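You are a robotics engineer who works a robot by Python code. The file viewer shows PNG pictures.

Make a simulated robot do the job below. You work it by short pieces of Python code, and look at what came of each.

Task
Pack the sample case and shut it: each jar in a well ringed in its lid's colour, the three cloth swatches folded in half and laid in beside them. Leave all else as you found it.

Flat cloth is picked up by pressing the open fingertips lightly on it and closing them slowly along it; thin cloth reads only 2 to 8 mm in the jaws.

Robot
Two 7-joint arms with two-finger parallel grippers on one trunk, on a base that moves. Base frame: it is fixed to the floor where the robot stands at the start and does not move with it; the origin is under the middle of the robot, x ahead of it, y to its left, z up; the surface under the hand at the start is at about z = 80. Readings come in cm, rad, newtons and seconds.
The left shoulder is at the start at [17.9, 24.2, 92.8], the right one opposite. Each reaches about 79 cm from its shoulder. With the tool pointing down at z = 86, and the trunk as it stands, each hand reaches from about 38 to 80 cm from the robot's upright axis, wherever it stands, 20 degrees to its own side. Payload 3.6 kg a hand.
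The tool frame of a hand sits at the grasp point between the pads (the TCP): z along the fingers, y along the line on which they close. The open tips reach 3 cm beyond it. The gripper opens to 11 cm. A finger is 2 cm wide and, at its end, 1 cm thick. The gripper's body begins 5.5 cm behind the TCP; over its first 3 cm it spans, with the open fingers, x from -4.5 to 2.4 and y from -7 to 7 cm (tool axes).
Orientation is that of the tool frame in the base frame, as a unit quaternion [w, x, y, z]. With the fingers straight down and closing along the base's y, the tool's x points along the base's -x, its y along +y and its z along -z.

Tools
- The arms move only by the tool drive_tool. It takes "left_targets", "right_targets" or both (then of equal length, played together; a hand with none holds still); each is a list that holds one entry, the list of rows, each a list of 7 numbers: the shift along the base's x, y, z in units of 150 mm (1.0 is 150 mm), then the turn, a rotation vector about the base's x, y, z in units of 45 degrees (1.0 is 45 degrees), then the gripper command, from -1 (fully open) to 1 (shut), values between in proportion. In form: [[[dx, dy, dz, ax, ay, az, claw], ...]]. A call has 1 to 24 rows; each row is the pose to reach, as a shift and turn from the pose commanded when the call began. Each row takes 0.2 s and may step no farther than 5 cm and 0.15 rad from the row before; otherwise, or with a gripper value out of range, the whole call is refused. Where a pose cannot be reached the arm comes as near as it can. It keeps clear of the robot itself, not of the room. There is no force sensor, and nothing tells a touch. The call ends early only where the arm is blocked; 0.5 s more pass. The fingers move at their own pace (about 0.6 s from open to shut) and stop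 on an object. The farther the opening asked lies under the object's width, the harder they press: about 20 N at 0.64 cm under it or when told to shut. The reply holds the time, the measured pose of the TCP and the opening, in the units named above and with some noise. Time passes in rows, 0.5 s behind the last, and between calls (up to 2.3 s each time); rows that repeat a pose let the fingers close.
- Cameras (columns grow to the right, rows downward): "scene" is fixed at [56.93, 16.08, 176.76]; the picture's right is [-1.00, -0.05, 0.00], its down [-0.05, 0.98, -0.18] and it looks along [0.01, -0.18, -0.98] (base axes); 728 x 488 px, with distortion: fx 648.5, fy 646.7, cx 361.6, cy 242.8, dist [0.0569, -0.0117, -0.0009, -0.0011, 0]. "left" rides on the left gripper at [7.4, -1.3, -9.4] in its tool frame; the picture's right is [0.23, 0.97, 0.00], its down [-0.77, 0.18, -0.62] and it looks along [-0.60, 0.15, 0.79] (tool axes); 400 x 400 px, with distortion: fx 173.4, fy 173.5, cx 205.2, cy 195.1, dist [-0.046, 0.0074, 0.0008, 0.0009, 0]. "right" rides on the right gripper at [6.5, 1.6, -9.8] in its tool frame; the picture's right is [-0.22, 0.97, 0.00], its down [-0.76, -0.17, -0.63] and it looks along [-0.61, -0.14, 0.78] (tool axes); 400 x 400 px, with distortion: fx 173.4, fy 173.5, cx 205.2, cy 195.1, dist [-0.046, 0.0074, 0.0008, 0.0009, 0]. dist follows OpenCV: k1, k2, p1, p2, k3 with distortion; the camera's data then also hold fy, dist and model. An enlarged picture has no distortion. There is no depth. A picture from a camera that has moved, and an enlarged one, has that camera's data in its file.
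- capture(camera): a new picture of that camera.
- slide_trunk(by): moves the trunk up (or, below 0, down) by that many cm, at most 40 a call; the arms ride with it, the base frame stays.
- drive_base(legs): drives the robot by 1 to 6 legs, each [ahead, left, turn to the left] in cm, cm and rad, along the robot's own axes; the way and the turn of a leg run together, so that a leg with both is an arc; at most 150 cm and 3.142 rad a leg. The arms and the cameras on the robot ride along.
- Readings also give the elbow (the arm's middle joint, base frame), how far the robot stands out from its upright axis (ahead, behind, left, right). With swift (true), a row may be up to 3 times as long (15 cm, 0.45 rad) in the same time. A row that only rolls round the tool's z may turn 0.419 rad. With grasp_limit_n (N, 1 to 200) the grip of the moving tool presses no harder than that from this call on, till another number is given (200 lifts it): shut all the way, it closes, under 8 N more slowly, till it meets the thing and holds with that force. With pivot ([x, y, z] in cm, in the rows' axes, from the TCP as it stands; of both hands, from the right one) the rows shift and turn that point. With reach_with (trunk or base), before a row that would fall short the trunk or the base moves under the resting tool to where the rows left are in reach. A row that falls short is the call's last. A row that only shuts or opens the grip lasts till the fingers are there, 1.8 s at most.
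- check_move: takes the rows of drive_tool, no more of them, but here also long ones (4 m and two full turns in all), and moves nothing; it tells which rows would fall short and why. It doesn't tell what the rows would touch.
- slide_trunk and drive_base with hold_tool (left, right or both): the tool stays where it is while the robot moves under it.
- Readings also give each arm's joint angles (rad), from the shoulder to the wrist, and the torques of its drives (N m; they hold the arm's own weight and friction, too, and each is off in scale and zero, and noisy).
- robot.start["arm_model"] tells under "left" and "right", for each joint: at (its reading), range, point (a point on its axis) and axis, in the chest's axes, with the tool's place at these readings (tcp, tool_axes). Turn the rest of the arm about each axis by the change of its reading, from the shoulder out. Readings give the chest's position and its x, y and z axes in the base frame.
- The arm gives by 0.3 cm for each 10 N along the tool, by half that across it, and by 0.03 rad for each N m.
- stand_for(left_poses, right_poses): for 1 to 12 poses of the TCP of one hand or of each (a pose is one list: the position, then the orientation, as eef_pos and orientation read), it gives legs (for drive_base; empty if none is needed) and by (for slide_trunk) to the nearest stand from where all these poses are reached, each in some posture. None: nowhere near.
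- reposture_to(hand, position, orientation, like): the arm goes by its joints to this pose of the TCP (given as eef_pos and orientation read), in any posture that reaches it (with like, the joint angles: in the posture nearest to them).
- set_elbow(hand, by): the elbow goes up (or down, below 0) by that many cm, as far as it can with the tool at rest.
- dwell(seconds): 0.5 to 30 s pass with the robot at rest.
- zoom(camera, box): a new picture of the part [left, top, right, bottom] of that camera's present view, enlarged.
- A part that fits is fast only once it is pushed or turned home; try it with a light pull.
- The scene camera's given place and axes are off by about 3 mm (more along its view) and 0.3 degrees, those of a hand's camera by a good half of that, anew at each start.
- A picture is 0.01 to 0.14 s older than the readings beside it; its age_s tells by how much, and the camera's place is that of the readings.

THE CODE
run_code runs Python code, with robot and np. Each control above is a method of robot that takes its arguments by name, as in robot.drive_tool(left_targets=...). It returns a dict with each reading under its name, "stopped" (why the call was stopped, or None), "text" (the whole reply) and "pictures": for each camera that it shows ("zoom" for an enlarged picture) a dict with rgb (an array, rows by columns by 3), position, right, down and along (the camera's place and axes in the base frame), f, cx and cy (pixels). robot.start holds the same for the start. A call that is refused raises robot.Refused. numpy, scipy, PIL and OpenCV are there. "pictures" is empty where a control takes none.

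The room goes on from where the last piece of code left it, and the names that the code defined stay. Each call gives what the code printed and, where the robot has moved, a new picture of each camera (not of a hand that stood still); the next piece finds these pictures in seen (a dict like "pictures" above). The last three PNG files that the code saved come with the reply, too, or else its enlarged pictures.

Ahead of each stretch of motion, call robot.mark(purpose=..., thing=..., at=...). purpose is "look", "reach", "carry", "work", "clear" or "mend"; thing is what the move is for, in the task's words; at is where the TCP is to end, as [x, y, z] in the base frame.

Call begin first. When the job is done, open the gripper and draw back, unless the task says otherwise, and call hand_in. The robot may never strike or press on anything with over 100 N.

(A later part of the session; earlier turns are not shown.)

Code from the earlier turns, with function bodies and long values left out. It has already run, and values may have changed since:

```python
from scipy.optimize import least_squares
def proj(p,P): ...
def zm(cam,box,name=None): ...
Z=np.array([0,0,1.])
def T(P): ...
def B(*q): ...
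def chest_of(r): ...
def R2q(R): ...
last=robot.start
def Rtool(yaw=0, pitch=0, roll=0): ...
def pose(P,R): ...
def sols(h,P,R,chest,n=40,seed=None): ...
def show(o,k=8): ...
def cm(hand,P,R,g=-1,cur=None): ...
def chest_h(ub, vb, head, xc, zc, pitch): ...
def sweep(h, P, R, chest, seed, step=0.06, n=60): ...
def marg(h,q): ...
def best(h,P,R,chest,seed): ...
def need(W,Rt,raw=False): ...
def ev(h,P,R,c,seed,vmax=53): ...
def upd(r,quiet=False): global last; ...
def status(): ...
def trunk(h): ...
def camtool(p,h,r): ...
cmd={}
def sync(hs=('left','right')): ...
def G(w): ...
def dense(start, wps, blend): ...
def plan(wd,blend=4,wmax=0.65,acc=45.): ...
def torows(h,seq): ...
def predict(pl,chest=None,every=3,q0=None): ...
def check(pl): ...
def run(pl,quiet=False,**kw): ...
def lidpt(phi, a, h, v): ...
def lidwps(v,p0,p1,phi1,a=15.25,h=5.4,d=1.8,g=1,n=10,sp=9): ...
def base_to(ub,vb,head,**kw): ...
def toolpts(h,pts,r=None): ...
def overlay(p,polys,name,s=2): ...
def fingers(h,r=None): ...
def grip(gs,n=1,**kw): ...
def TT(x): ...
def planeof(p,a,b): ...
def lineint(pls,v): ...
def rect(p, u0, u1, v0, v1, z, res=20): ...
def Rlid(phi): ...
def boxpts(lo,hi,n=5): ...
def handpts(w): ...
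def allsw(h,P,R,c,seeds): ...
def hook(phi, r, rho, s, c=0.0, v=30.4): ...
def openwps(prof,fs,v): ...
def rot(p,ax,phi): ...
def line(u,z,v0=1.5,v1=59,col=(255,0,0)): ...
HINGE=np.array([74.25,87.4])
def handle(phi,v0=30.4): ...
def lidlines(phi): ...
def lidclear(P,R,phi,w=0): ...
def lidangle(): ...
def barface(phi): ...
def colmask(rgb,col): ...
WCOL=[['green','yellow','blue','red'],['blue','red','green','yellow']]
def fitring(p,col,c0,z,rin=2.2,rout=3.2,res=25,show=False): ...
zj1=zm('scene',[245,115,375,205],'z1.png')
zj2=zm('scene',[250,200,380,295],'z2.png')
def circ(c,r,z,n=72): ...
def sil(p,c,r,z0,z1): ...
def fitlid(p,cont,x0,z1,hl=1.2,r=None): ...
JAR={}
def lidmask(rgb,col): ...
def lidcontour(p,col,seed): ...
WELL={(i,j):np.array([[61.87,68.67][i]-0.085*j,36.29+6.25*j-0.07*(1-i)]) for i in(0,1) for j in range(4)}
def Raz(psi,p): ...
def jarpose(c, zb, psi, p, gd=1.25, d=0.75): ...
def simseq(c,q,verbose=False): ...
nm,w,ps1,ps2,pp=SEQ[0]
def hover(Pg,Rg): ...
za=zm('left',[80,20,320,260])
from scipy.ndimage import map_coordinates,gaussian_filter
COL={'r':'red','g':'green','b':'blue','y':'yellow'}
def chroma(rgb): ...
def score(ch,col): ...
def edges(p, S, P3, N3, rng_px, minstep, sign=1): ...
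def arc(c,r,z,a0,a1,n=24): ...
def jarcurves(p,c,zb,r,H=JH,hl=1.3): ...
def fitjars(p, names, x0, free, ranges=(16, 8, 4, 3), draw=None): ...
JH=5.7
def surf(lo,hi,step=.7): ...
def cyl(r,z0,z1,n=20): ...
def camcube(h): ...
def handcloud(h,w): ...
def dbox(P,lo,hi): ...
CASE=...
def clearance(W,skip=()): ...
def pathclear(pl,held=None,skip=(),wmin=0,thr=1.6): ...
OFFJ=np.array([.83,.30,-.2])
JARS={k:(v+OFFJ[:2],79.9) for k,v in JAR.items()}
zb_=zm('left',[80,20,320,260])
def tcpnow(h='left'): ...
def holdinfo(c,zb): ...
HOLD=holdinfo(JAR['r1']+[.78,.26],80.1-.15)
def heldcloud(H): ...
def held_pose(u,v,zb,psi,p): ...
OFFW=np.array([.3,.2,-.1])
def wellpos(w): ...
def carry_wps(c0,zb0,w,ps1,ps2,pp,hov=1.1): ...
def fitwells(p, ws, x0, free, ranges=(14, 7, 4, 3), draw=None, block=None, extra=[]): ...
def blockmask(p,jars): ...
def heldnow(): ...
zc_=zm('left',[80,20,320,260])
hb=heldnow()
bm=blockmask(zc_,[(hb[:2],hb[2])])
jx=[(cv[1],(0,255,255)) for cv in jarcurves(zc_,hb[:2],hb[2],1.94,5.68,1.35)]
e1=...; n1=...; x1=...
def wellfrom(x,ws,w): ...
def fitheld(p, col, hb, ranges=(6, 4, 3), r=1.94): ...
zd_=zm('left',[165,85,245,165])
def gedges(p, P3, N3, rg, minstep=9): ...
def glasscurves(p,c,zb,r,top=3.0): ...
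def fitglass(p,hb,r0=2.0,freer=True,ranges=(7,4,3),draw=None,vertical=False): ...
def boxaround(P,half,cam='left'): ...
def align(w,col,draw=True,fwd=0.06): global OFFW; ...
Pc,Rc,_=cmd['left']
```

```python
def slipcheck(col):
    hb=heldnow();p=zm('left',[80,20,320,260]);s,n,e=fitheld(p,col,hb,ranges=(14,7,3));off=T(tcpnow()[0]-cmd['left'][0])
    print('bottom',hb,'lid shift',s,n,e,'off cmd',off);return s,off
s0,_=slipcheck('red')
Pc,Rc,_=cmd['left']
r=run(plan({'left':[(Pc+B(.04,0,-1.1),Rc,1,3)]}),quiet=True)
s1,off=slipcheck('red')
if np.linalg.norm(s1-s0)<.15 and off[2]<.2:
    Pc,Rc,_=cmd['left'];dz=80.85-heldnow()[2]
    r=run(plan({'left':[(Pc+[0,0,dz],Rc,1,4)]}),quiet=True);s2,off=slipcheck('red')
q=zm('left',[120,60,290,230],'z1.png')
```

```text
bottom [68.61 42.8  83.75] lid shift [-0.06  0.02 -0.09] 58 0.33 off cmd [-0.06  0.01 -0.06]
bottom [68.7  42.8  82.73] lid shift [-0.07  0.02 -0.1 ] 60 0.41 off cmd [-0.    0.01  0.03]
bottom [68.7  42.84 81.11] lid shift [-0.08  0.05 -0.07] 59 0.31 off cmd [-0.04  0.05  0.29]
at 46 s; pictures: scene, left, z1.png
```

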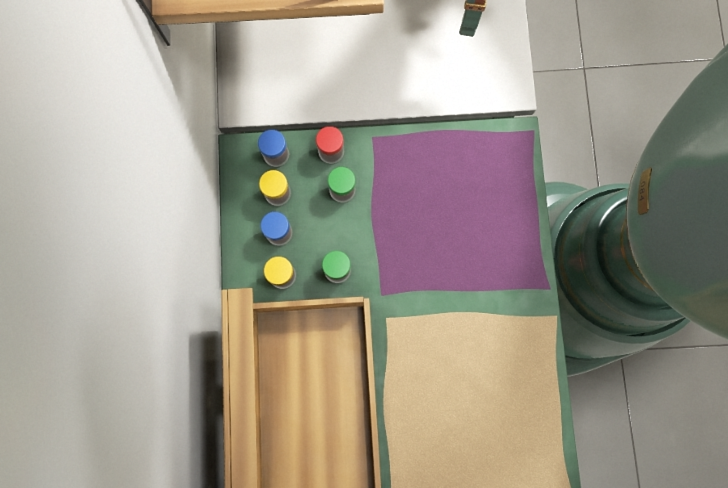

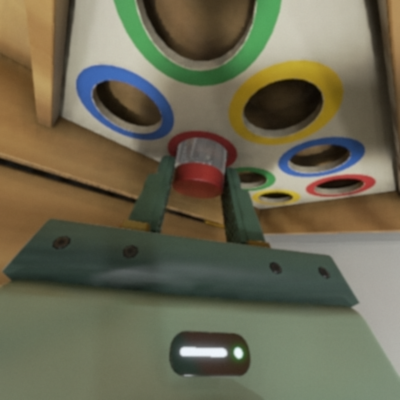

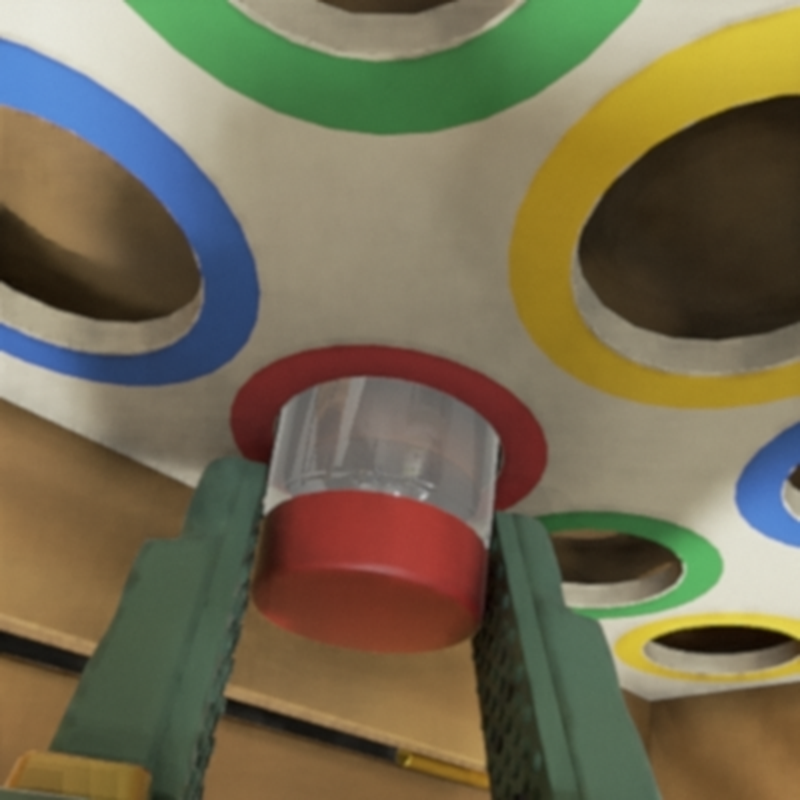

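```python
SEAT=2.33
JARS[nm]=(wellpos(w),81.1)
def setcase(off):
    global CASE,HINGE
    o=np.array(off);CASE={k:((np.array(b[0])+o,np.array(b[1])+o) if k not in('table','lwall') else b) for k,b in CASE0.items()};HINGE=np.array([74.25+o[0],87.4+o[2]])
CASE0=dict(CASE)
def poseclear(P,R,w_,skip,back=(0,2,4,6)):
    parts=handcloud('left',w_);best=(99,'')
    for b in back:
        for k,pts in parts.items():
            for ob,d in clearance(P-R[:,2]*b*.5+[0,0,b*.6]+pts@R.T,skip).items():
                if ob in('table','plate'): continue
                if d<best[0]: best=(d,k+'-'+ob)
    return best
J0=dict(JARS)
order=[('g1',(1,2)),('y1',(1,3)),('b1',(1,0)),('g0',(0,0)),('y0',(0,1)),('r0',(0,3)),('b0',(0,2))]
for nm_,w_ in order:
    print(nm_,w_)
    for p_ in (26,32,38):
        setcase([.6,.3,-.15]);a=[(ps,)+poseclear(*jarpose(JARS[nm_][0],79.9,ps,p_),5.1,(nm_,)) for ps in(-55,-40,-25,-10,5)]
        setcase([0,.2,0]);b=[(ps,)+poseclear(*jarpose(wellpos(w_),81.1,ps,p_),4.8,(nm_,)) for ps in((50,58,66,74) if w_[1]==3 else (10,22,34,46))]
        print('  p',p_,' '.join(f'{x[0]}:{x[1]:.1f}({x[2]})' for x in a),' || ',' '.join(f'{x[0]}:{x[1]:.1f}({x[2]})' for x in b))
    JARS[nm_]=(wellpos(w_),81.1)
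JARS=J0
```

```text
g1 (1, 2)
  p 26 -55:0.3(fin-rside) -40:0.1(fin-rside) -25:0.0(fin-rside) -10:0.3(fin-rside) 5:0.6(fin-rside)  ||  10:0.2(fin-r1) 22:0.1(fin-r1) 34:0.1(fin-r1) 46:0.7(fin-r1)
  p 32 -55:0.0(fin-rside) -40:-0.1(fin-rside) -25:-0.1(fin-rside) -10:0.2(fin-rside) 5:0.7(fin-rside)  ||  10:0.2(fin-r1) 22:-0.1(fin-r1) 34:-0.1(fin-r1) 46:0.5(fin-r1)
  p 38 -55:-0.2(fin-rside) -40:-0.3(fin-rside) -25:-0.3(fin-rside) -10:0.1(fin-rside) 5:0.7(fin-rside)  ||  10:0.1(fin-r1) 22:-0.3(fin-r1) 34:-0.3(fin-r1) 46:0.2(fin-r1)
y1 (1, 3)
  p 26 -55:0.1(fin-rside) -40:-0.3(fin-rside) -25:-0.4(fin-rside) -10:-0.1(fin-rside) 5:0.2(fin-rside)  ||  50:-0.1(fin-lside) 58:-0.3(body-lid) 66:-0.3(body-lid) 74:-0.4(body-lid)
  p 32 -55:-0.1(fin-rside) -40:-0.3(fin-rside) -25:-0.4(fin-rside) -10:-0.2(fin-rside) 5:0.2(fin-rside)  ||  50:-0.2(fin-lside) 58:0.1(fin-lside) 66:0.3(body-lid) 74:-0.2(body-lid)
  p 38 -55:-0.3(fin-rside) -40:-0.4(fin-rside) -25:-0.4(fin-rside) -10:-0.3(fin-rside) 5:0.3(fin-rside)  ||  50:-0.2(fin-lside) 58:0.1(fin-lside) 66:0.5(fin-lside) 74:0.5(body-lid)
b1 (1, 0)
  p 26 -55:1.7(body-lid) -40:1.0(fin-y0) -25:0.5(fin-y0) -10:0.6(fin-y0) 5:0.3(fin-y0)  ||  10:0.1(fin-div) 22:0.2(fin-div) 34:0.4(fin-div) 46:0.7(fin-div)
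  p 32 -55:1.5(cam-rside) -40:1.0(fin-y0) -25:0.5(fin-y0) -10:0.6(fin-y0) 5:0.2(fin-y0)  ||  10:0.1(fin-div) 22:0.2(fin-div) 34:0.4(fin-div) 46:0.7(fin-div)
  p 38 -55:0.1(cam-rside) -40:1.0(fin-y0) -25:0.5(fin-y0) -10:0.6(fin-y0) 5:0.2(fin-y0)  ||  10:0.1(fin-div) 22:0.2(fin-div) 34:0.4(fin-div) 46:0.7(fin-div)
g0 (0, 0)
  p 26 -55:2.8(fin-r0) -40:1.9(fin-r0) -25:1.1(fin-r0) -10:0.7(fin-r0) 5:0.8(fin-r0)  ||  10:0.1(fin-div) 22:0.1(fin-div) 34:0.3(fin-div) 46:0.6(fin-div)
  p 32 -55:2.7(fin-r0) -40:1.9(fin-r0) -25:1.1(fin-r0) -10:0.7(fin-r0) 5:0.8(fin-r0)  ||  10:0.1(fin-div) 22:0.1(fin-div) 34:0.3(fin-div) 46:0.6(fin-div)
  p 38 -55:2.7(fin-r0) -40:1.9(fin-r0) -25:1.1(fin-r0) -10:0.7(fin-r0) 5:0.8(fin-r0)  ||  10:0.0(fin-div) 22:0.1(fin-div) 34:0.3(fin-div) 46:0.6(fin-div)
y0 (0, 1)
  p 26 -55:1.9(fin-b0) -40:1.1(fin-b0) -25:0.5(fin-b0) -10:0.6(fin-b0) 5:0.3(fin-b0)  ||  10:0.2(fin-g0) 22:0.1(fin-g0) 34:0.1(fin-g0) 46:0.7(fin-g0)
  p 32 -55:1.9(fin-b0) -40:1.0(fin-b0) -25:0.5(fin-b0) -10:0.6(fin-b0) 5:0.3(fin-b0)  ||  10:0.2(fin-g0) 22:-0.1(fin-g0) 34:-0.1(fin-g0) 46:0.5(fin-g0)
  p 38 -55:1.9(fin-b0) -40:1.0(fin-b0) -25:0.5(fin-b0) -10:0.6(fin-b0) 5:0.2(fin-b0)  ||  10:0.1(fin-g0) 22:-0.3(fin-g0) 34:-0.3(fin-g0) 46:0.2(fin-g0)
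r0 (0, 3)
  p 26 -55:3.0(fin-b0) -40:3.6(fin-b0) -25:3.2(body-shelf) -10:1.3(body-shelf) 5:-0.3(body-shelf)  ||  50:-0.1(fin-lside) 58:0.2(fin-lside) 66:0.5(fin-front) 74:0.4(fin-front)
  p 32 -55:3.0(fin-b0) -40:3.6(fin-b0) -25:4.3(body-shelf) -10:2.3(body-shelf) 5:0.6(body-shelf)  ||  50:-0.1(fin-lside) 58:0.2(fin-lside) 66:0.5(fin-front) 74:0.4(fin-front)
  p 38 -55:3.0(fin-b0) -40:3.6(fin-b0) -25:4.5(fin-b0) -10:3.7(body-shelf) 5:1.9(body-shelf)  ||  50:-0.1(fin-lside) 58:0.2(fin-lside) 66:0.5(fin-front) 74:0.4(fin-front)
b0 (0, 2)
  p 26 -55:4.8(body-wall) -40:5.1(body-shelf) -25:3.3(body-shelf) -10:1.1(body-shelf) 5:-1.5(body-shelf)  ||  10:0.2(fin-y0) 22:0.1(fin-y0) 34:0.1(fin-y0) 46:0.7(fin-y0)
  p 32 -55:4.8(fin-wall) -40:5.2(fin-wall) -25:4.2(body-shelf) -10:1.5(body-shelf) 5:-1.7(body-shelf)  ||  10:0.2(fin-y0) 22:-0.1(fin-y0) 34:-0.1(fin-y0) 46:0.5(fin-y0)
  p 38 -55:4.8(fin-wall) -40:5.2(fin-wall) -25:5.3(body-shelf) -10:2.0(body-shelf) 5:-1.5(body-shelf)  ||  10:0.1(fin-y0) 22:-0.3(fin-y0) 34:-0.3(fin-y0) 46:0.2(fin-y0)
at 46 s; pictures: none, as the robot has not moved
```

```python
def jarpose(c,zb,psi,p,gd=0.8,d=0.75):
    R=Raz(psi,p);return B(c[0],c[1],zb+JH-gd)-R[:,2]*(3-d),R
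J0=dict(JARS)
order=[('y1',(1,3),(5,15,25),(62,66,70),(36,40)),('g1',(1,2),(5,15,25),(36,44,52),(30,)),('b1',(1,0),(-50,-40,-30),(30,38,46),(30,)),('r0',(0,3),(-55,-45,-35),(60,66,70),(28,)),('b0',(0,2),(-55,-45,-35),(36,44,52),(28,)),('y0',(0,1),(-40,-30),(36,44,52),(28,)),('g0',(0,0),(-40,-30),(36,44,52),(28,))]
for nm_,w_,A1,A2,PP in order:
    for p_ in PP:
        setcase([.6,.3,-.15]);a=[(ps,)+poseclear(*jarpose(JARS[nm_][0],79.9,ps,p_),4.9,(nm_,)) for ps in A1]
        setcase([0,.2,0]);b=[(ps,)+poseclear(*jarpose(wellpos(w_),81.1,ps,p_),4.7,(nm_,)) for ps in A2]
        hv=[(ps,)+poseclear(*jarpose(wellpos(w_),84.8,ps,p_),4.0,(nm_,),back=(0,)) for ps in A2]
        print(nm_,w_,'p',p_,' '.join(f'{x[0]}:{x[1]:.1f}({x[2]})' for x in a),' || ',' '.join(f'{x[0]}:{x[1]:.1f}({x[2]})' for x in b),' || ',' '.join(f'{x[1]:.1f}({x[2]})' for x in hv))
    JARS[nm_]=(wellpos(w_),81.1)
JARS=J0
```

```text
y1 (1, 3) p 36 5:0.4(fin-rside) 15:0.4(fin-b1) 25:0.2(fin-b1)  ||  62:0.3(fin-lside) 66:0.3(body-lid) 70:0.3(body-lid)  ||  1.5(body-lid) 1.2(body-lid) 0.5(body-lid)
y1 (1, 3) p 40 5:0.4(fin-rside) 15:0.4(fin-b1) 25:0.1(fin-b1)  ||  62:0.3(fin-lside) 66:0.5(fin-lside) 70:0.7(fin-lside)  ||  1.8(body-lid) 1.4(body-lid) 1.0(body-lid)
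g1 (1, 2) p 30 5:0.8(fin-rside) 15:0.9(fin-rside) 25:1.2(fin-rside)  ||  36:0.5(fin-r1) 44:0.6(fin-r1) 52:0.7(body-lid)  ||  2.5(fin-r1) 2.3(body-lid) 1.8(body-lid)
b1 (1, 0) p 30 -50:1.6(fin-y0) -40:1.1(fin-y0) -30:0.7(fin-y0)  ||  30:0.5(fin-div) 38:0.6(fin-div) 46:0.9(fin-div)  ||  2.8(body-lid) 2.4(body-lid) 2.1(body-lid)
r0 (0, 3) p 28 -55:2.1(fin-g0) -45:1.7(fin-g0) -35:1.0(fin-g0)  ||  60:0.3(fin-lside) 66:0.6(fin-lside) 70:0.6(fin-front)  ||  2.1(fin-lside) 2.2(fin-lside) 2.3(fin-lside)
b0 (0, 2) p 28 -55:1.4(fin-y0) -45:0.8(fin-y0) -35:0.5(fin-y0)  ||  36:1.0(fin-r0) 44:1.2(fin-front) 52:1.0(fin-front)  ||  2.9(fin-r0) 3.1(fin-r0) 3.3(fin-r0)
y0 (0, 1) p 28 -40:3.9(fin-g0) -30:4.5(fin-g0)  ||  36:1.0(fin-b0) 44:1.3(fin-front) 52:1.1(fin-front)  ||  2.9(fin-b0) 3.1(fin-b0) 3.3(fin-b0)
g0 (0, 0) p 28 -40:10.1(body-rside) -30:9.1(body-shelf)  ||  36:0.5(fin-div) 44:0.7(fin-div) 52:1.0(fin-div)  ||  2.9(fin-y0) 3.1(fin-y0) 3.3(fin-y0)
at 46 s; pictures: none, as the robot has not moved
```

```python
SEQ=[('y1',(1,3),10,66,40),('g1',(1,2),15,44,32),('b1',(1,0),-40,42,30),('r0',(0,3),-45,66,28),('b0',(0,2),-50,46,28),('y0',(0,1),-35,44,28),('g0',(0,0),-35,46,28)]
print(simseq(chest_of(last),np.array(last['left_joint angles']),True))
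GO=G(4.9);GREL=G(4.7)
def release(thing,at):
    robot.mark(purpose='clear',thing=thing,at=[float(x) for x in at])
    P,R,_=cmd['left'];up=max(0,min(.3,tcpnow()[0][2]-P[2]))
    run({'left':[(P+[0,0,up],R,GREL)]},quiet=True,grasp_limit_n=200)
def return_plan(k,ps_prev,p_prev):
    nm_,w_,a1,a2,p_=SEQ[k];P,R,_=cmd['left'];Pg,Rg=jarpose(JAR[nm_]+OFFJ[:2],80.1+OFFJ[2],a1,p_);H=hover(Pg,Rg)
    P1=P-R[:,2]*2.6+[0,0,1.2];t1=T(P1);th=T(H)
    wp=[(P1,R,GREL,12),(B(min(t1[0]-3,61),t1[1]-7,94.5),Raz(ps_prev*.85+a1*.15,p_prev*.8+p_*.2),GO,24),(B(min(th[0]-1.5,63),max(th[1]+4,-2),95),Raz(a1*.88+ps_prev*.12,p_),GO,24),(H,Rg,GO,16)]
    return plan({'left':wp},blend=[1.5,6,4]),Pg
setcase([0,.2,0])
sv=list(cmd['left']);cmd['left'][2]=GREL;pl,Pg=return_plan(0,ps2,pp);predict(pl);res=pathclear(pl,thr=2.2);check(pl);cmd['left']=sv
```

```text
y1 1 [ 1.35  0.4  -1.81  1.42  0.97 -1.45  2.2 ] [ 46.85  19.16 113.1 ]
y1 5 [ 1.32  1.09 -1.85  0.87  1.26 -1.    1.89] [ 38.23  38.25 116.68]
g1 1 [ 1.36  0.43 -1.82  1.67  1.19 -1.68  2.46] [ 46.88  20.16 113.56]
g1 5 [ 1.34  1.23 -1.79  1.15  1.29 -0.88  1.53] [ 35.37  40.99 118.37]
b1 1 [ 1.37  0.42 -1.73  1.26  1.31 -0.87  0.81] [ 47.06  19.69 113.93]
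b1 5 [ 1.42  1.14 -1.86  1.42  1.23 -1.14  1.9 ] [ 37.78  39.16 118.69]
r0 1 [ 1.38  0.14 -1.78  1.26  1.26 -1.02  1.07] [ 46.8   11.01 113.53]
r0 5 [ 1.45  1.32 -1.97  1.15  1.47 -1.    1.77] [ 33.24  42.63 119.94]
b0 1 [ 1.36 -0.02 -1.7   0.69  1.63 -0.89  0.36] [ 45.46   6.12 113.21]
b0 5 [ 1.58  1.4  -2.11  1.43  1.28 -0.9   1.67] [ 31.19  43.86 121.19]
y0 1 [ 1.44  0.18 -1.87  1.05  1.43 -0.88  0.94] [ 47.52  12.19 115.36]
y0 5 [ 1.65  1.36 -2.17  1.6   1.2  -1.01  1.89] [ 32.45  43.23 121.53]
g0 1 [ 1.51  0.27 -1.99  1.53  1.16 -1.01  1.5 ] [ 48.14  15.14 117.1 ]
g0 5 [ 1.68  1.25 -2.21  1.7   1.2  -1.16  2.15] [ 35.25  41.52 121.74]
margin 0.25 err 0.02 elbow v 45 reach 58.5
left 15 rows; elbow vmax 44.1, min margin 0.48, max err 0.01 end q [ 1.41  0.44 -1.79  1.53  1.06 -1.55  2.22] elb [ 47.31  20.32 115.05]
near: l.fin-r1 0.4@1, l.fin-rside 1.1@13, l.fin-plate 1.1@0, l.fin-back 1.8@0, l.fin-y1 2.1@14
check: every row is in reach
at 46 s; pictures: scene
```

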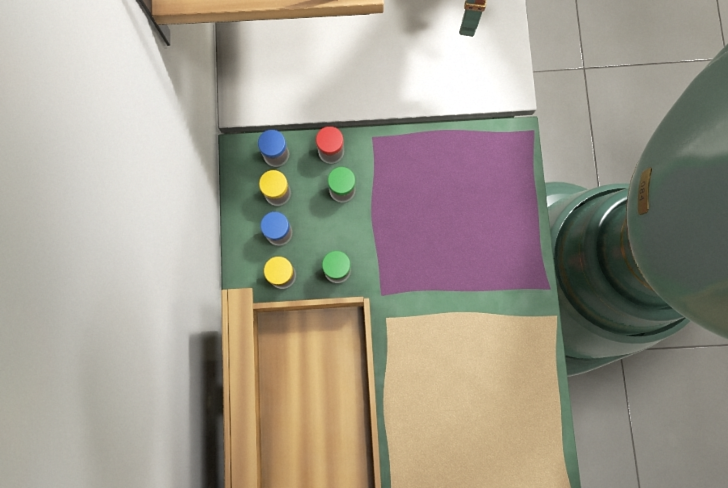

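```python
def return_plan(k,ps_prev,p_prev):
    nm_,w_,a1,a2,p_=SEQ[k];P,R,_=cmd['left'];Pg,Rg=jarpose(JAR[nm_]+OFFJ[:2],80.1+OFFJ[2],a1,p_);H=hover(Pg,Rg)
    P1=P-R[:,2]*2.6+[0,0,1.5];t1=T(P1);th=T(H)
    wp=[(P1,R,GREL,12),(B(min(t1[0]-3,61),t1[1]-7,94.8),Raz(ps_prev*.85+a1*.15,p_prev*.8+p_*.2),GO,24),(B(min(th[0]-2.5,63),max(th[1]+2.5,-4),95.5),Raz(a1*.88+ps_prev*.12,p_),GO,24),(H,Rg,GO,16)]
    return plan({'left':wp},blend=[1.5,6,4]),Pg
def safe(res,lim=.25,ignore=()):
    bad=[(k,v) for k,v in res.items() if v[0]<lim and k not in ignore];assert not bad,bad
def go_next(k,ps_prev,p_prev,prevname):
    release('jar with a %s lid, now in its well'%COL[prevname[0]],cmd['left'][0]-cmd['left'][1][:,2]*2.6+[0,0,1.5])
    setcase([0,.2,0]);pl,Pg=return_plan(k,ps_prev,p_prev);predict(pl);safe(pathclear(pl),.2);assert check(pl)
    robot.mark(purpose='reach',thing='jar with a %s lid'%COL[SEQ[k][0][0]],at=Pg.tolist())
    run(pl,quiet=True);print('t',last['t'],'q',np.array(last['left_joint angles']),'lid',lidangle())
def look_jar(k,draw='z1.png'):
    global OFFJ
    nm_=SEQ[k][0];p=zm('left',[80,20,320,260]);on=[n for n in JAR if n in JARS and JARS[n][0][1]<20]
    x,n,e=fitjars(p,on,[*OFFJ,0,1.94,5.68,1.35,1],[0,1,2],ranges=(24,12,6,3),draw=draw)
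    x1,n1,e1=fitjars(p,[nm_],x,[0,1],ranges=(6,3))
    print('all',np.round(x[:3],2),n,e,'own',np.round(x1[:3],2),n1,e1);return x,x1
go_next(0,ps2,pp,nm);x,x1=look_jar(0)
```

```text
left 15 rows; elbow vmax 44.2, min margin 0.47, max err 0.02 end q [ 1.41  0.44 -1.79  1.53  1.06 -1.55  2.23] elb [ 47.41  20.37 115.03]
near: l.fin-r1 0.4@1, l.fin-rside 1.2@14, l.fin-plate 1.4@0
check: every row is in reach
t 50.6 q [ 1.41  0.44 -1.78  1.53  1.06 -1.57  2.23] lid 85.05
all [ 0.87  0.48 -0.14] 210 0.51 own [ 0.88  0.49 -0.14] 80 0.35
at 51 s; pictures: scene, left, z1.png
```

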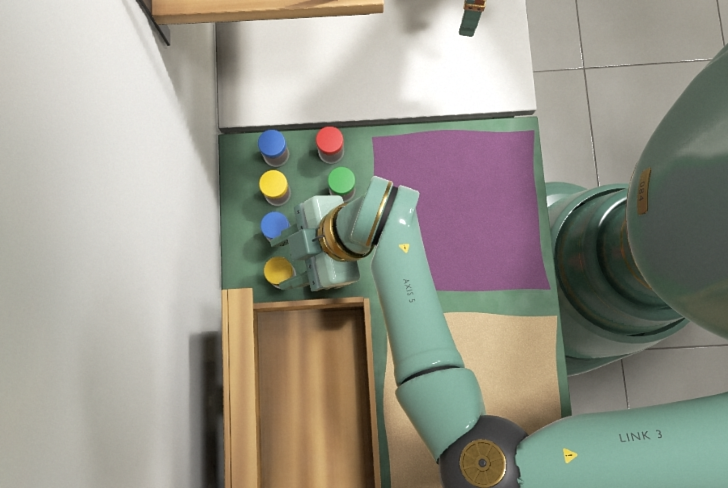

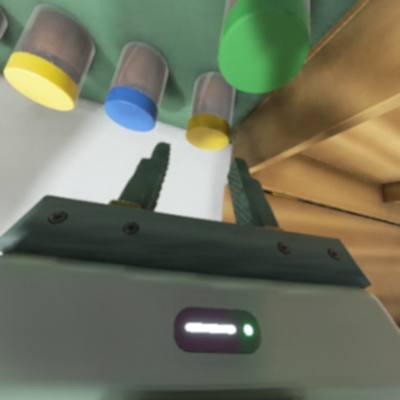

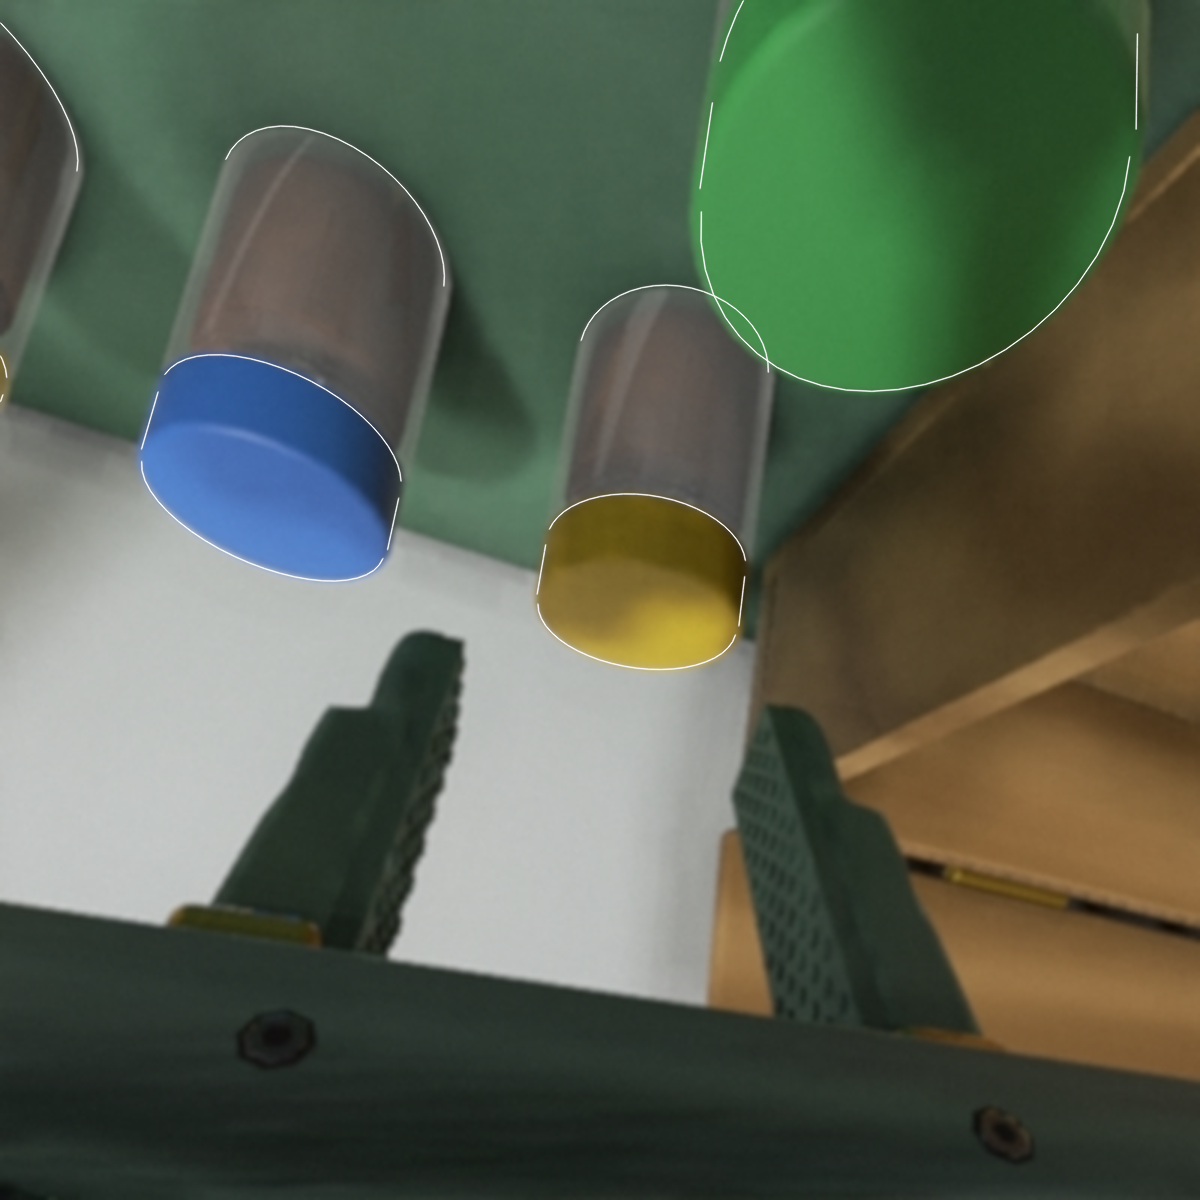

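```python
def grasp_jar(k,x,x1):
    global OFFJ,HOLD
    nm_,w_,a1,a2,p_=SEQ[k];OFFJ=np.r_[x1[:2],x[2]]
    for n in JAR:
        if n in JARS and JARS[n][0][1]<20: JARS[n]=(JAR[n]+OFFJ[:2],80.1+OFFJ[2])
    setcase([OFFJ[0]-.2,OFFJ[1],OFFJ[2]])
    Pg,Rg=jarpose(JAR[nm_]+OFFJ[:2],80.1+OFFJ[2],a1,p_);Pg=Pg+Rg[:,1]*0.08
    pl=plan({'left':[(Pg-Rg[:,2]*1.3+[0,0,1.3],Rg,GO,10),(Pg,Rg,GO,8)]},blend=.6);safe(pathclear(pl),.15)
    run(pl,quiet=True);grip({'left':1},grasp_limit_n=10);print('width',last['left_gripper_width'],'off',T(tcpnow()[0]-Pg));assert 3.7<last['left_gripper_width']<4.15
    p=zm('left',[80,20,320,260]);xo,n,e=fitjars(p,[nm_],[*OFFJ,0,1.94,5.68,1.35,1],[0,1],ranges=(8,4,3));print('at grasp',np.round(xo[:3],2),n,e);assert e<.9 and np.linalg.norm(xo[:2]-OFFJ[:2])<.35
    HOLD=holdinfo(JAR[nm_]+xo[:2],80.1+OFFJ[2]);HOLD['ax']=Z@Rg;JARS.pop(nm_);return JAR[nm_]+xo[:2]
def carry_jar(k,c0,hov=.9,go=True):
    nm_,w_,a1,a2,p_=SEQ[k]
    wp=carry_wps(c0,80.1+OFFJ[2],w_,a1,a2,p_,hov);pl=plan({'left':wp},blend=[2,6,5,1.5]);predict(pl)
    setcase([.1,.25,0]);res=pathclear(pl,held=heldcloud(HOLD),wmin=4.0,thr=2.0);safe(res,.25,ignore=[('l.jar','table')]);assert check(pl)
    if not go: return
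    robot.mark(purpose='carry',thing='jar with a %s lid, to a well ringed in %s'%(COL[nm_[0]],WCOL[w_[0]][w_[1]]),at=held_pose(*wellpos(w_),81.1,a2,p_)[0].tolist())
    assert COL[nm_[0]]==WCOL[w_[0]][w_[1]]
    run(pl,quiet=True);print('t',last['t'],'q',np.array(last['left_joint angles']),'elb',T(last['left_elbow']),'w',last['left_gripper_width'])
c0=grasp_jar(0,x,x1);carry_jar(0,c0,go=False)
```

```text
near: l.fin-rside 0.4@3, l.fin-y1 0.4@3, l.fin-b1 0.7@3
width 3.94 off [-0.06 -0.    0.03]
at grasp [ 0.98  0.48 -0.14] 64 0.31
left 19 rows; elbow vmax 44.1, min margin 0.42, max err 0.01 end q [ 1.41  1.17 -1.84  1.    1.26 -1.1   1.9 ] elb [ 36.96  39.94 118.62]
near: l.jar-table 0.2@0, l.fin-rside 0.6@0, l.jar-rside 0.6@3, l.jar-plate 0.9@18, l.jar-lside 1.0@18, l.fin-b1 1.2@0, l.body-lid 1.7@18, l.fin-lside 1.9@18, l.body-rside 1.9@0
check: every row is in reach
at 53 s; pictures: scene, left, 500_zoom.png
```

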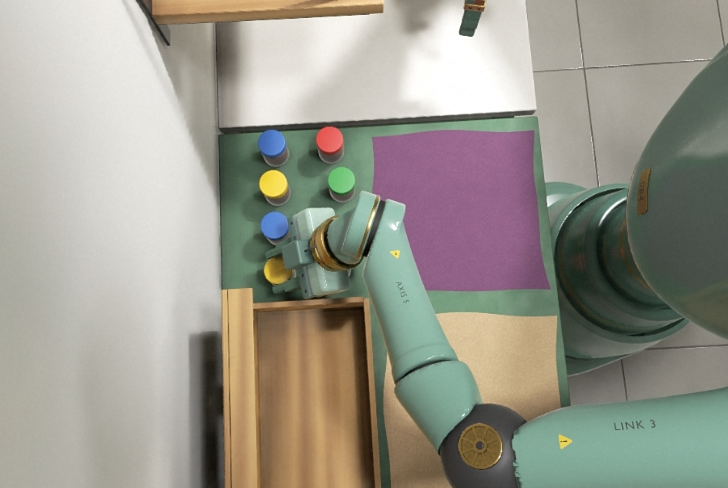

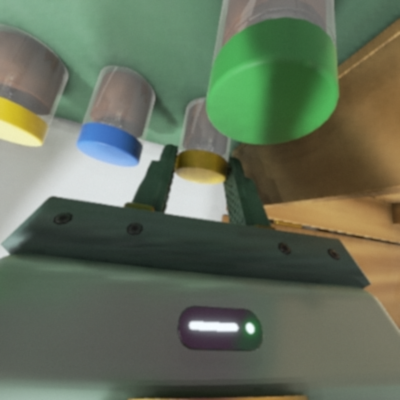

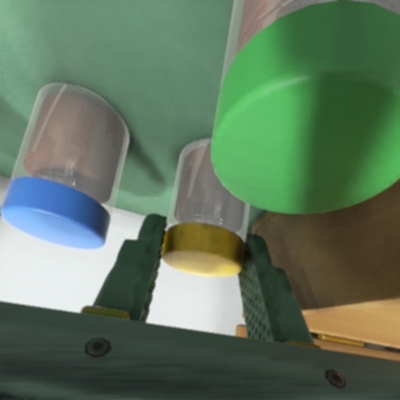

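```python
def carry_wps(c0,zb0,w,ps1,ps2,pp,hov=1.1):
    cw=wellpos(w);zp=83.4+OFFW[2];d=np.array([np.cos(np.radians(ps2)),np.sin(np.radians(ps2))]);near=c0[1]>-7
    wp=[(*held_pose(c0[0]-(1.2 if near else .3),c0[1]-(.2 if near else -.15),zb0+(8.6 if near else 7.4),ps1,pp),1,18),(*held_pose(min(c0[0]-2,63),max(c0[1]+7,-2),90.5,ps1*.8+ps2*.2,pp),1,24)]
    if w[0]==1:
        a=cw-9*np.array([np.cos(np.radians(ps2*.6)),np.sin(np.radians(ps2*.6))]);wp+=[(*held_pose(a[0],a[1]-3,87.4,ps2*.85,pp),1,24),(*held_pose(*(cw-3*np.array([np.cos(np.radians(ps2*.5)),np.sin(np.radians(ps2*.5))])),zp+hov+.6,ps2,pp),1,14)]
    else: wp+=[(*held_pose(cw[0]-2.2,cw[1]-7,88.6,ps2*.9,pp),1,24),(*held_pose(cw[0]-.4,cw[1]-1.2,86.2,ps2,pp),1,14)]
    return wp+[(*held_pose(*cw,zp+hov,ps2,pp),1,10)]
az=np.array([np.cos(np.radians(10)),np.sin(np.radians(10)),0]);HOLD['b']=HOLD['b']-0.08*(B(az)@tcpnow()[1])
carry_jar(0,c0);corr,gap,ok,s=align(SEQ[0][1],'yellow',fwd=0.02);print(ok)
```

```text
left 20 rows; elbow vmax 44.5, min margin 0.39, max err 0.01 end q [ 1.4   1.17 -1.84  0.99  1.26 -1.09  1.9 ] elb [ 36.98  39.92 118.59]
near: l.jar-table 0.1@0, l.fin-rside 0.6@0, l.jar-plate 0.9@19, l.jar-lside 1.0@19, l.fin-b1 1.2@0, l.jar-rside 1.6@3, l.body-lid 1.7@19, l.fin-lside 1.9@19, l.body-rside 1.9@0
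check: every row is in reach
t 57.3 q [ 1.41  1.18 -1.84  1.    1.26 -1.1   1.9 ] elb [ 37.    39.98 118.7 ] w 3.94
well [68.311, 55.487, 83.484] 222 0.36 own ring [-0.038, -0.012, 0.0] 49 | jar [68.214, 55.408, 84.43] shift [-0.1, 0.07, 0.05] r 2.020 76 0.47 | corr [0.086, 0.092] gap 0.95
True
at 57 s; pictures: scene, left, z1.png
```

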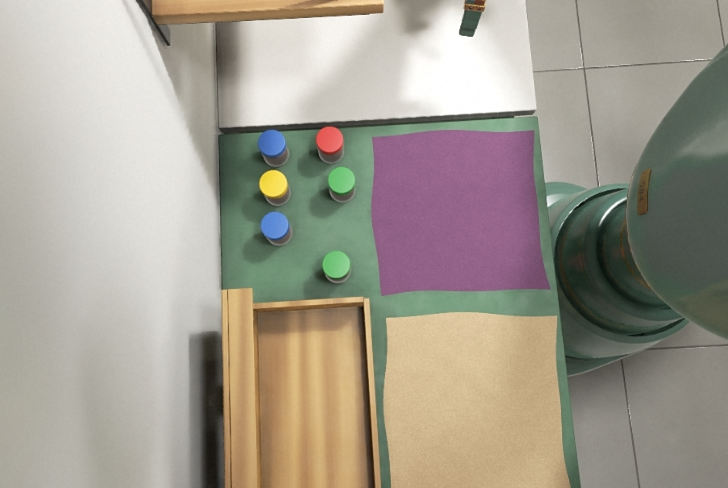

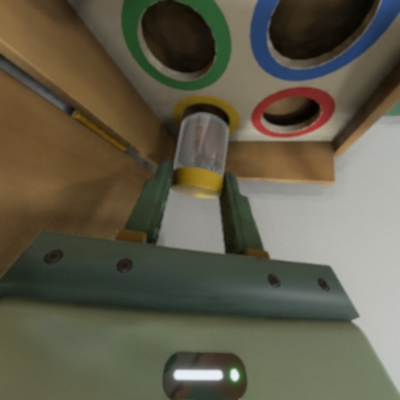

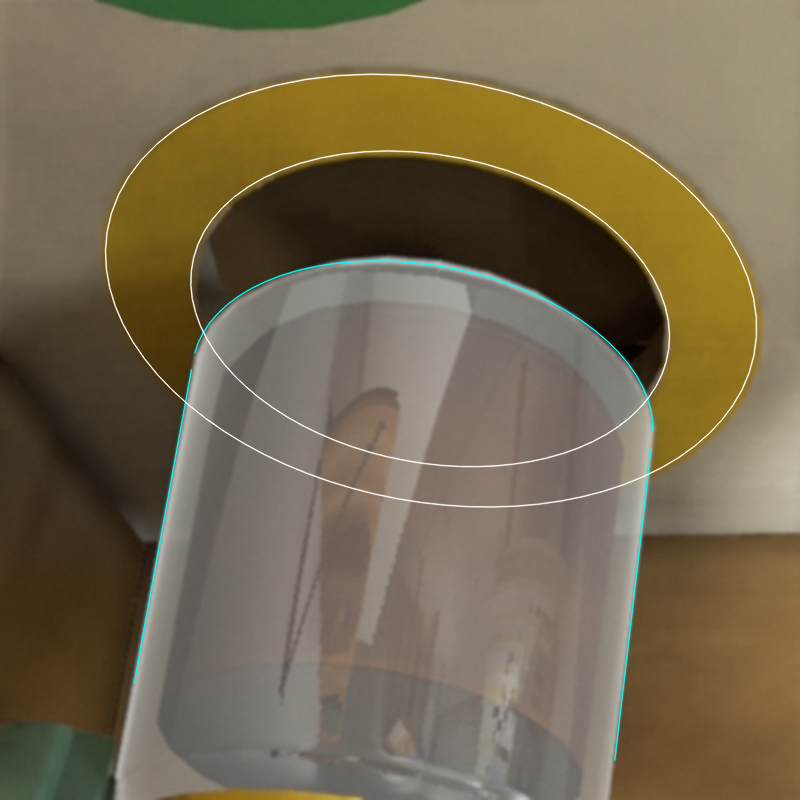

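```python
def insert(k,corr,gap,fwd=0.02):
    nm_,w_,a1,a2,p_=SEQ[k];col=COL[nm_[0]]
    if np.linalg.norm(corr)>.07:
        for i in range(3):
            Pc,Rc,_=cmd['left'];run(plan({'left':[(Pc+B(corr[0]*.9,corr[1]*.9,min(0,.35-gap)),Rc,1,3)]}),quiet=True)
            corr,gap,ok,s=align(w_,col,fwd=fwd);assert ok
            if np.linalg.norm(corr)<.1: break
        else: raise RuntimeError('not centred')
    s0,_=slipcheck(col);Pc,Rc,_=cmd['left']
    run(plan({'left':[(Pc+B(corr[0]*.7,corr[1]*.7,-gap-.7),Rc,1,3)]}),quiet=True)
    s1,off=slipcheck(col);assert np.linalg.norm(s1-s0)<.15 and off[2]<.25,'did not go in'
    Pc,Rc,_=cmd['left'];dz=(83.4+OFFW[2]-SEAT-.02)-(heldnow()[2]+s_last[0][2])
    run(plan({'left':[(Pc+[0,0,dz],Rc,1,4)]}),quiet=True);s2,off=slipcheck(col)
    JARS[nm_]=(wellpos(w_),83.4+OFFW[2]-SEAT)
_align=align;s_last=[s]
def align(*a,**kw):
    o=_align(*a,**kw);s_last[0]=o[3];return o
insert(0,corr,gap)
q=zm('left',[120,60,290,230],'z2.png')
```

```text
well [68.306, 55.492, 83.504] 219 0.35 own ring [-0.03, -0.015, 0.0] 44 | jar [68.329, 55.424, 83.788] shift [-0.14, 0.08, 0.05] r 2.025 76 0.5 | corr [-0.031, 0.08] gap 0.28
bottom [68.47 55.34 83.74] lid shift [-0.08  0.03  0.01] 62 0.5 off cmd [ 0.04 -0.06  0.01]
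bottom [68.38 55.49 82.75] lid shift [-0.07  0.03  0.01] 59 0.55 off cmd [-0.03  0.01  0.01]
bottom [68.42 55.49 81.23] lid shift [-0.08  0.01 -0.04] 39 0.32 off cmd [ 0.01 -0.02  0.13]
at 60 s; pictures: scene, left, z1.png, z2.png
```

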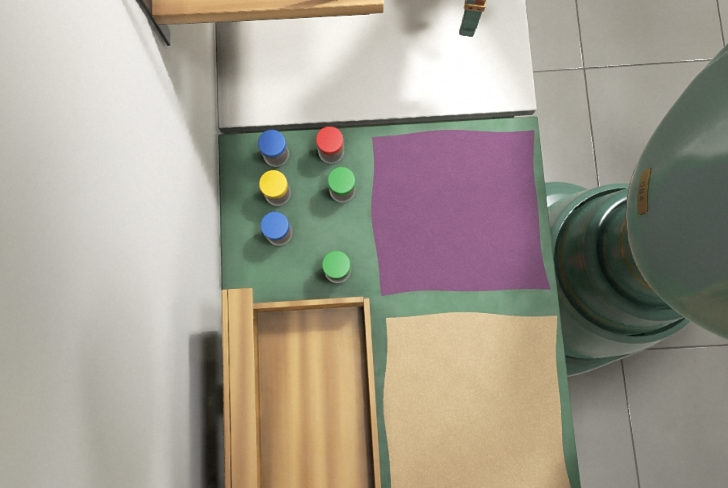

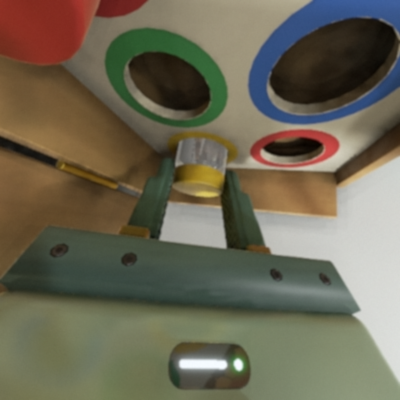

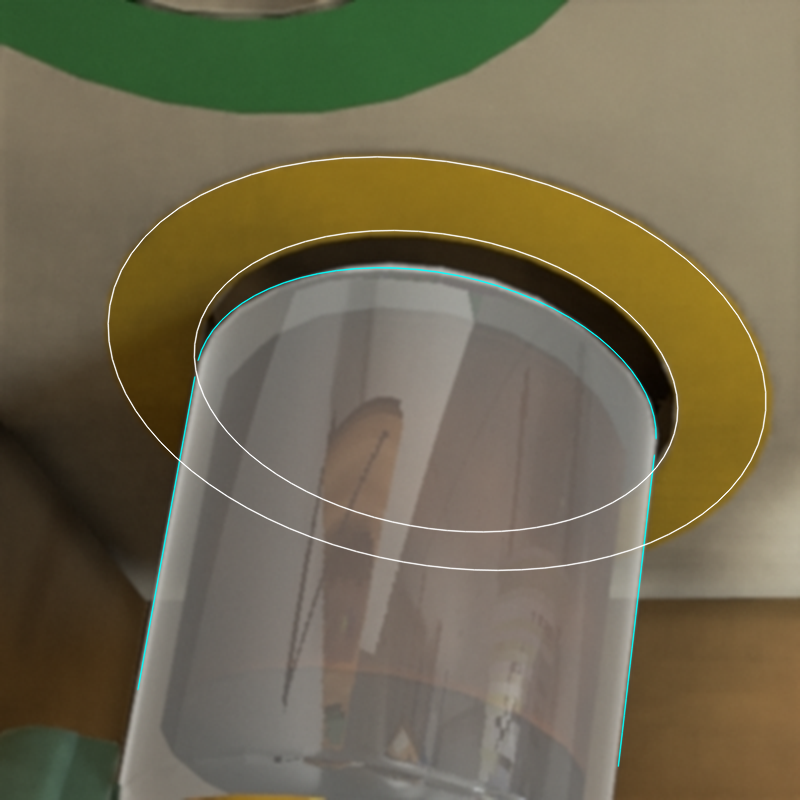

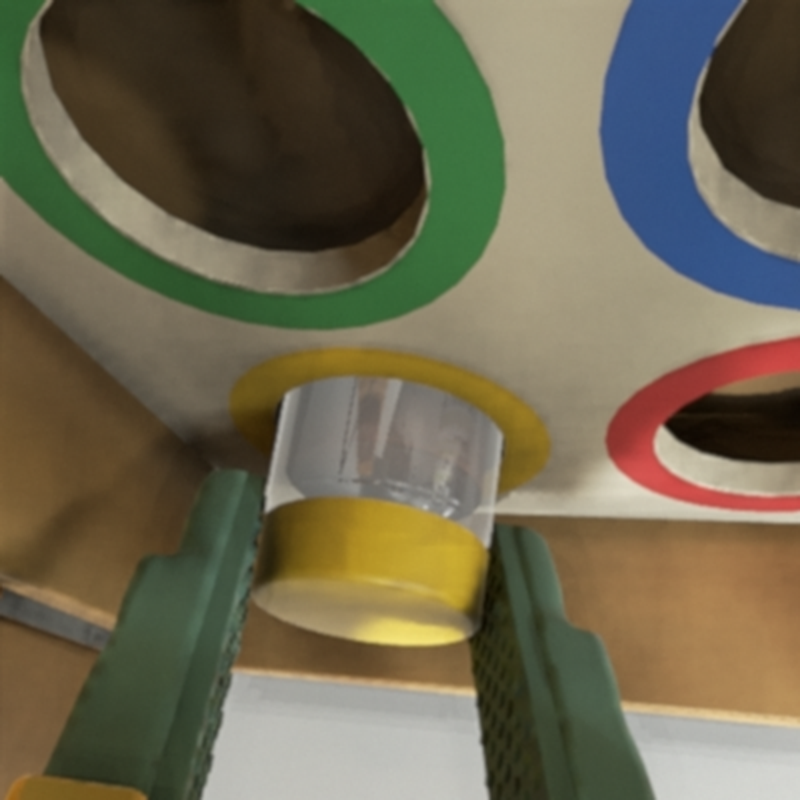

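```python
def grasp_jar(k,x,x1):
    global OFFJ,HOLD
    nm_,w_,a1,a2,p_=SEQ[k];OFFJ=np.r_[x1[:2],x[2]]
    for n in JAR:
        if n in JARS and JARS[n][0][1]<20: JARS[n]=(JAR[n]+OFFJ[:2],80.1+OFFJ[2])
    setcase([OFFJ[0]-.2,OFFJ[1],OFFJ[2]])
    Pg,Rg=jarpose(JAR[nm_]+OFFJ[:2],80.1+OFFJ[2],a1,p_);Pg=Pg+Rg[:,1]*0.08
    pl=plan({'left':[(Pg-Rg[:,2]*1.3+[0,0,1.3],Rg,GO,10),(Pg,Rg,GO,8)]},blend=.6);safe(pathclear(pl),.15)
    run(pl,quiet=True);grip({'left':1},grasp_limit_n=10);print('width',last['left_gripper_width'],'off',T(tcpnow()[0]-Pg));assert 3.7<last['left_gripper_width']<4.15
    p=zm('left',[80,20,320,260]);xo,n,e=fitjars(p,[nm_],[*OFFJ,0,1.94,5.68,1.35,1],[0,1],ranges=(8,4,3));print('at grasp',np.round(xo[:3],2),n,e);assert e<.9 and np.linalg.norm(xo[:2]-OFFJ[:2])<.35
    az=np.array([np.cos(np.radians(a1)),np.sin(np.radians(a1))]);d=xo[:2]-OFFJ[:2];d=d-0.75*az*(d@az)
    HOLD=holdinfo(JAR[nm_]+OFFJ[:2]+d,80.1+OFFJ[2]);HOLD['b'][1]+=.1;HOLD['ax']=Z@Rg;JARS.pop(nm_);return JAR[nm_]+OFFJ[:2]+d
def to_well(k):
    go_next(k,SEQ[k-1][3],SEQ[k-1][4],SEQ[k-1][0]);x,x1=look_jar(k,draw='z2.png');assert np.linalg.norm(x[:3]-OFFJ)<.6 and np.linalg.norm(x1[:2]-x[:2])<.3
    c0=grasp_jar(k,x,x1);carry_jar(k,c0,hov=.75);corr,gap,ok,s=align(SEQ[k][1],COL[SEQ[k][0][0]],fwd=0.02);print(ok);return corr,gap,ok
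OFFW=np.array([-.06,.35,.05])
corr,gap,ok=to_well(1)
```

```text
left 18 rows; elbow vmax 44.2, min margin 0.27, max err 0.01 end q [ 1.42  0.47 -1.78  1.76  1.29 -1.79  2.49] elb [ 47.39  21.19 115.36]
near: l.fin-y1 0.4@0, l.fin-lside 0.4@0, l.fin-back 1.4@0
check: every row is in reach
t 66.0 q [ 1.44  0.46 -1.8   1.76  1.29 -1.77  2.49] lid 85.03
all [ 0.86  0.43 -0.27] 208 0.32 own [ 0.85  0.42 -0.27] 88 0.2
near: l.fin-g1 0.4@3, l.fin-rside 0.8@3
width 3.94 off [-0.02 -0.07  0.01]
at grasp [ 0.95  0.4  -0.27] 73 0.68
left 19 rows; elbow vmax 45.3, min margin 0.40, max err 0.01 end q [ 1.42  1.29 -1.79  1.23  1.32 -0.97  1.52] elb [ 34.33  42.01 119.83]
near: l.jar-table 0.0@0, l.jar-plate 0.8@18, l.fin-rside 1.1@0, l.jar-r1 1.6@16, l.jar-rside 1.8@3, l.fin-r1 1.9@17
check: every row is in reach
t 72.5 q [ 1.46  1.29 -1.83  1.23  1.34 -0.97  1.52] elb [ 34.39  41.95 120.02] w 3.94
well [68.443, 49.095, 83.456] 252 0.41 own ring [-0.052, 0.002, 0.0] 42 | jar [68.55, 49.156, 84.301] shift [0.07, 0.05, 0.1] r 2.033 76 0.27 | corr [-0.119, -0.046] gap 0.85
True
at 73 s; pictures: scene, left, z2.png, z1.png
```

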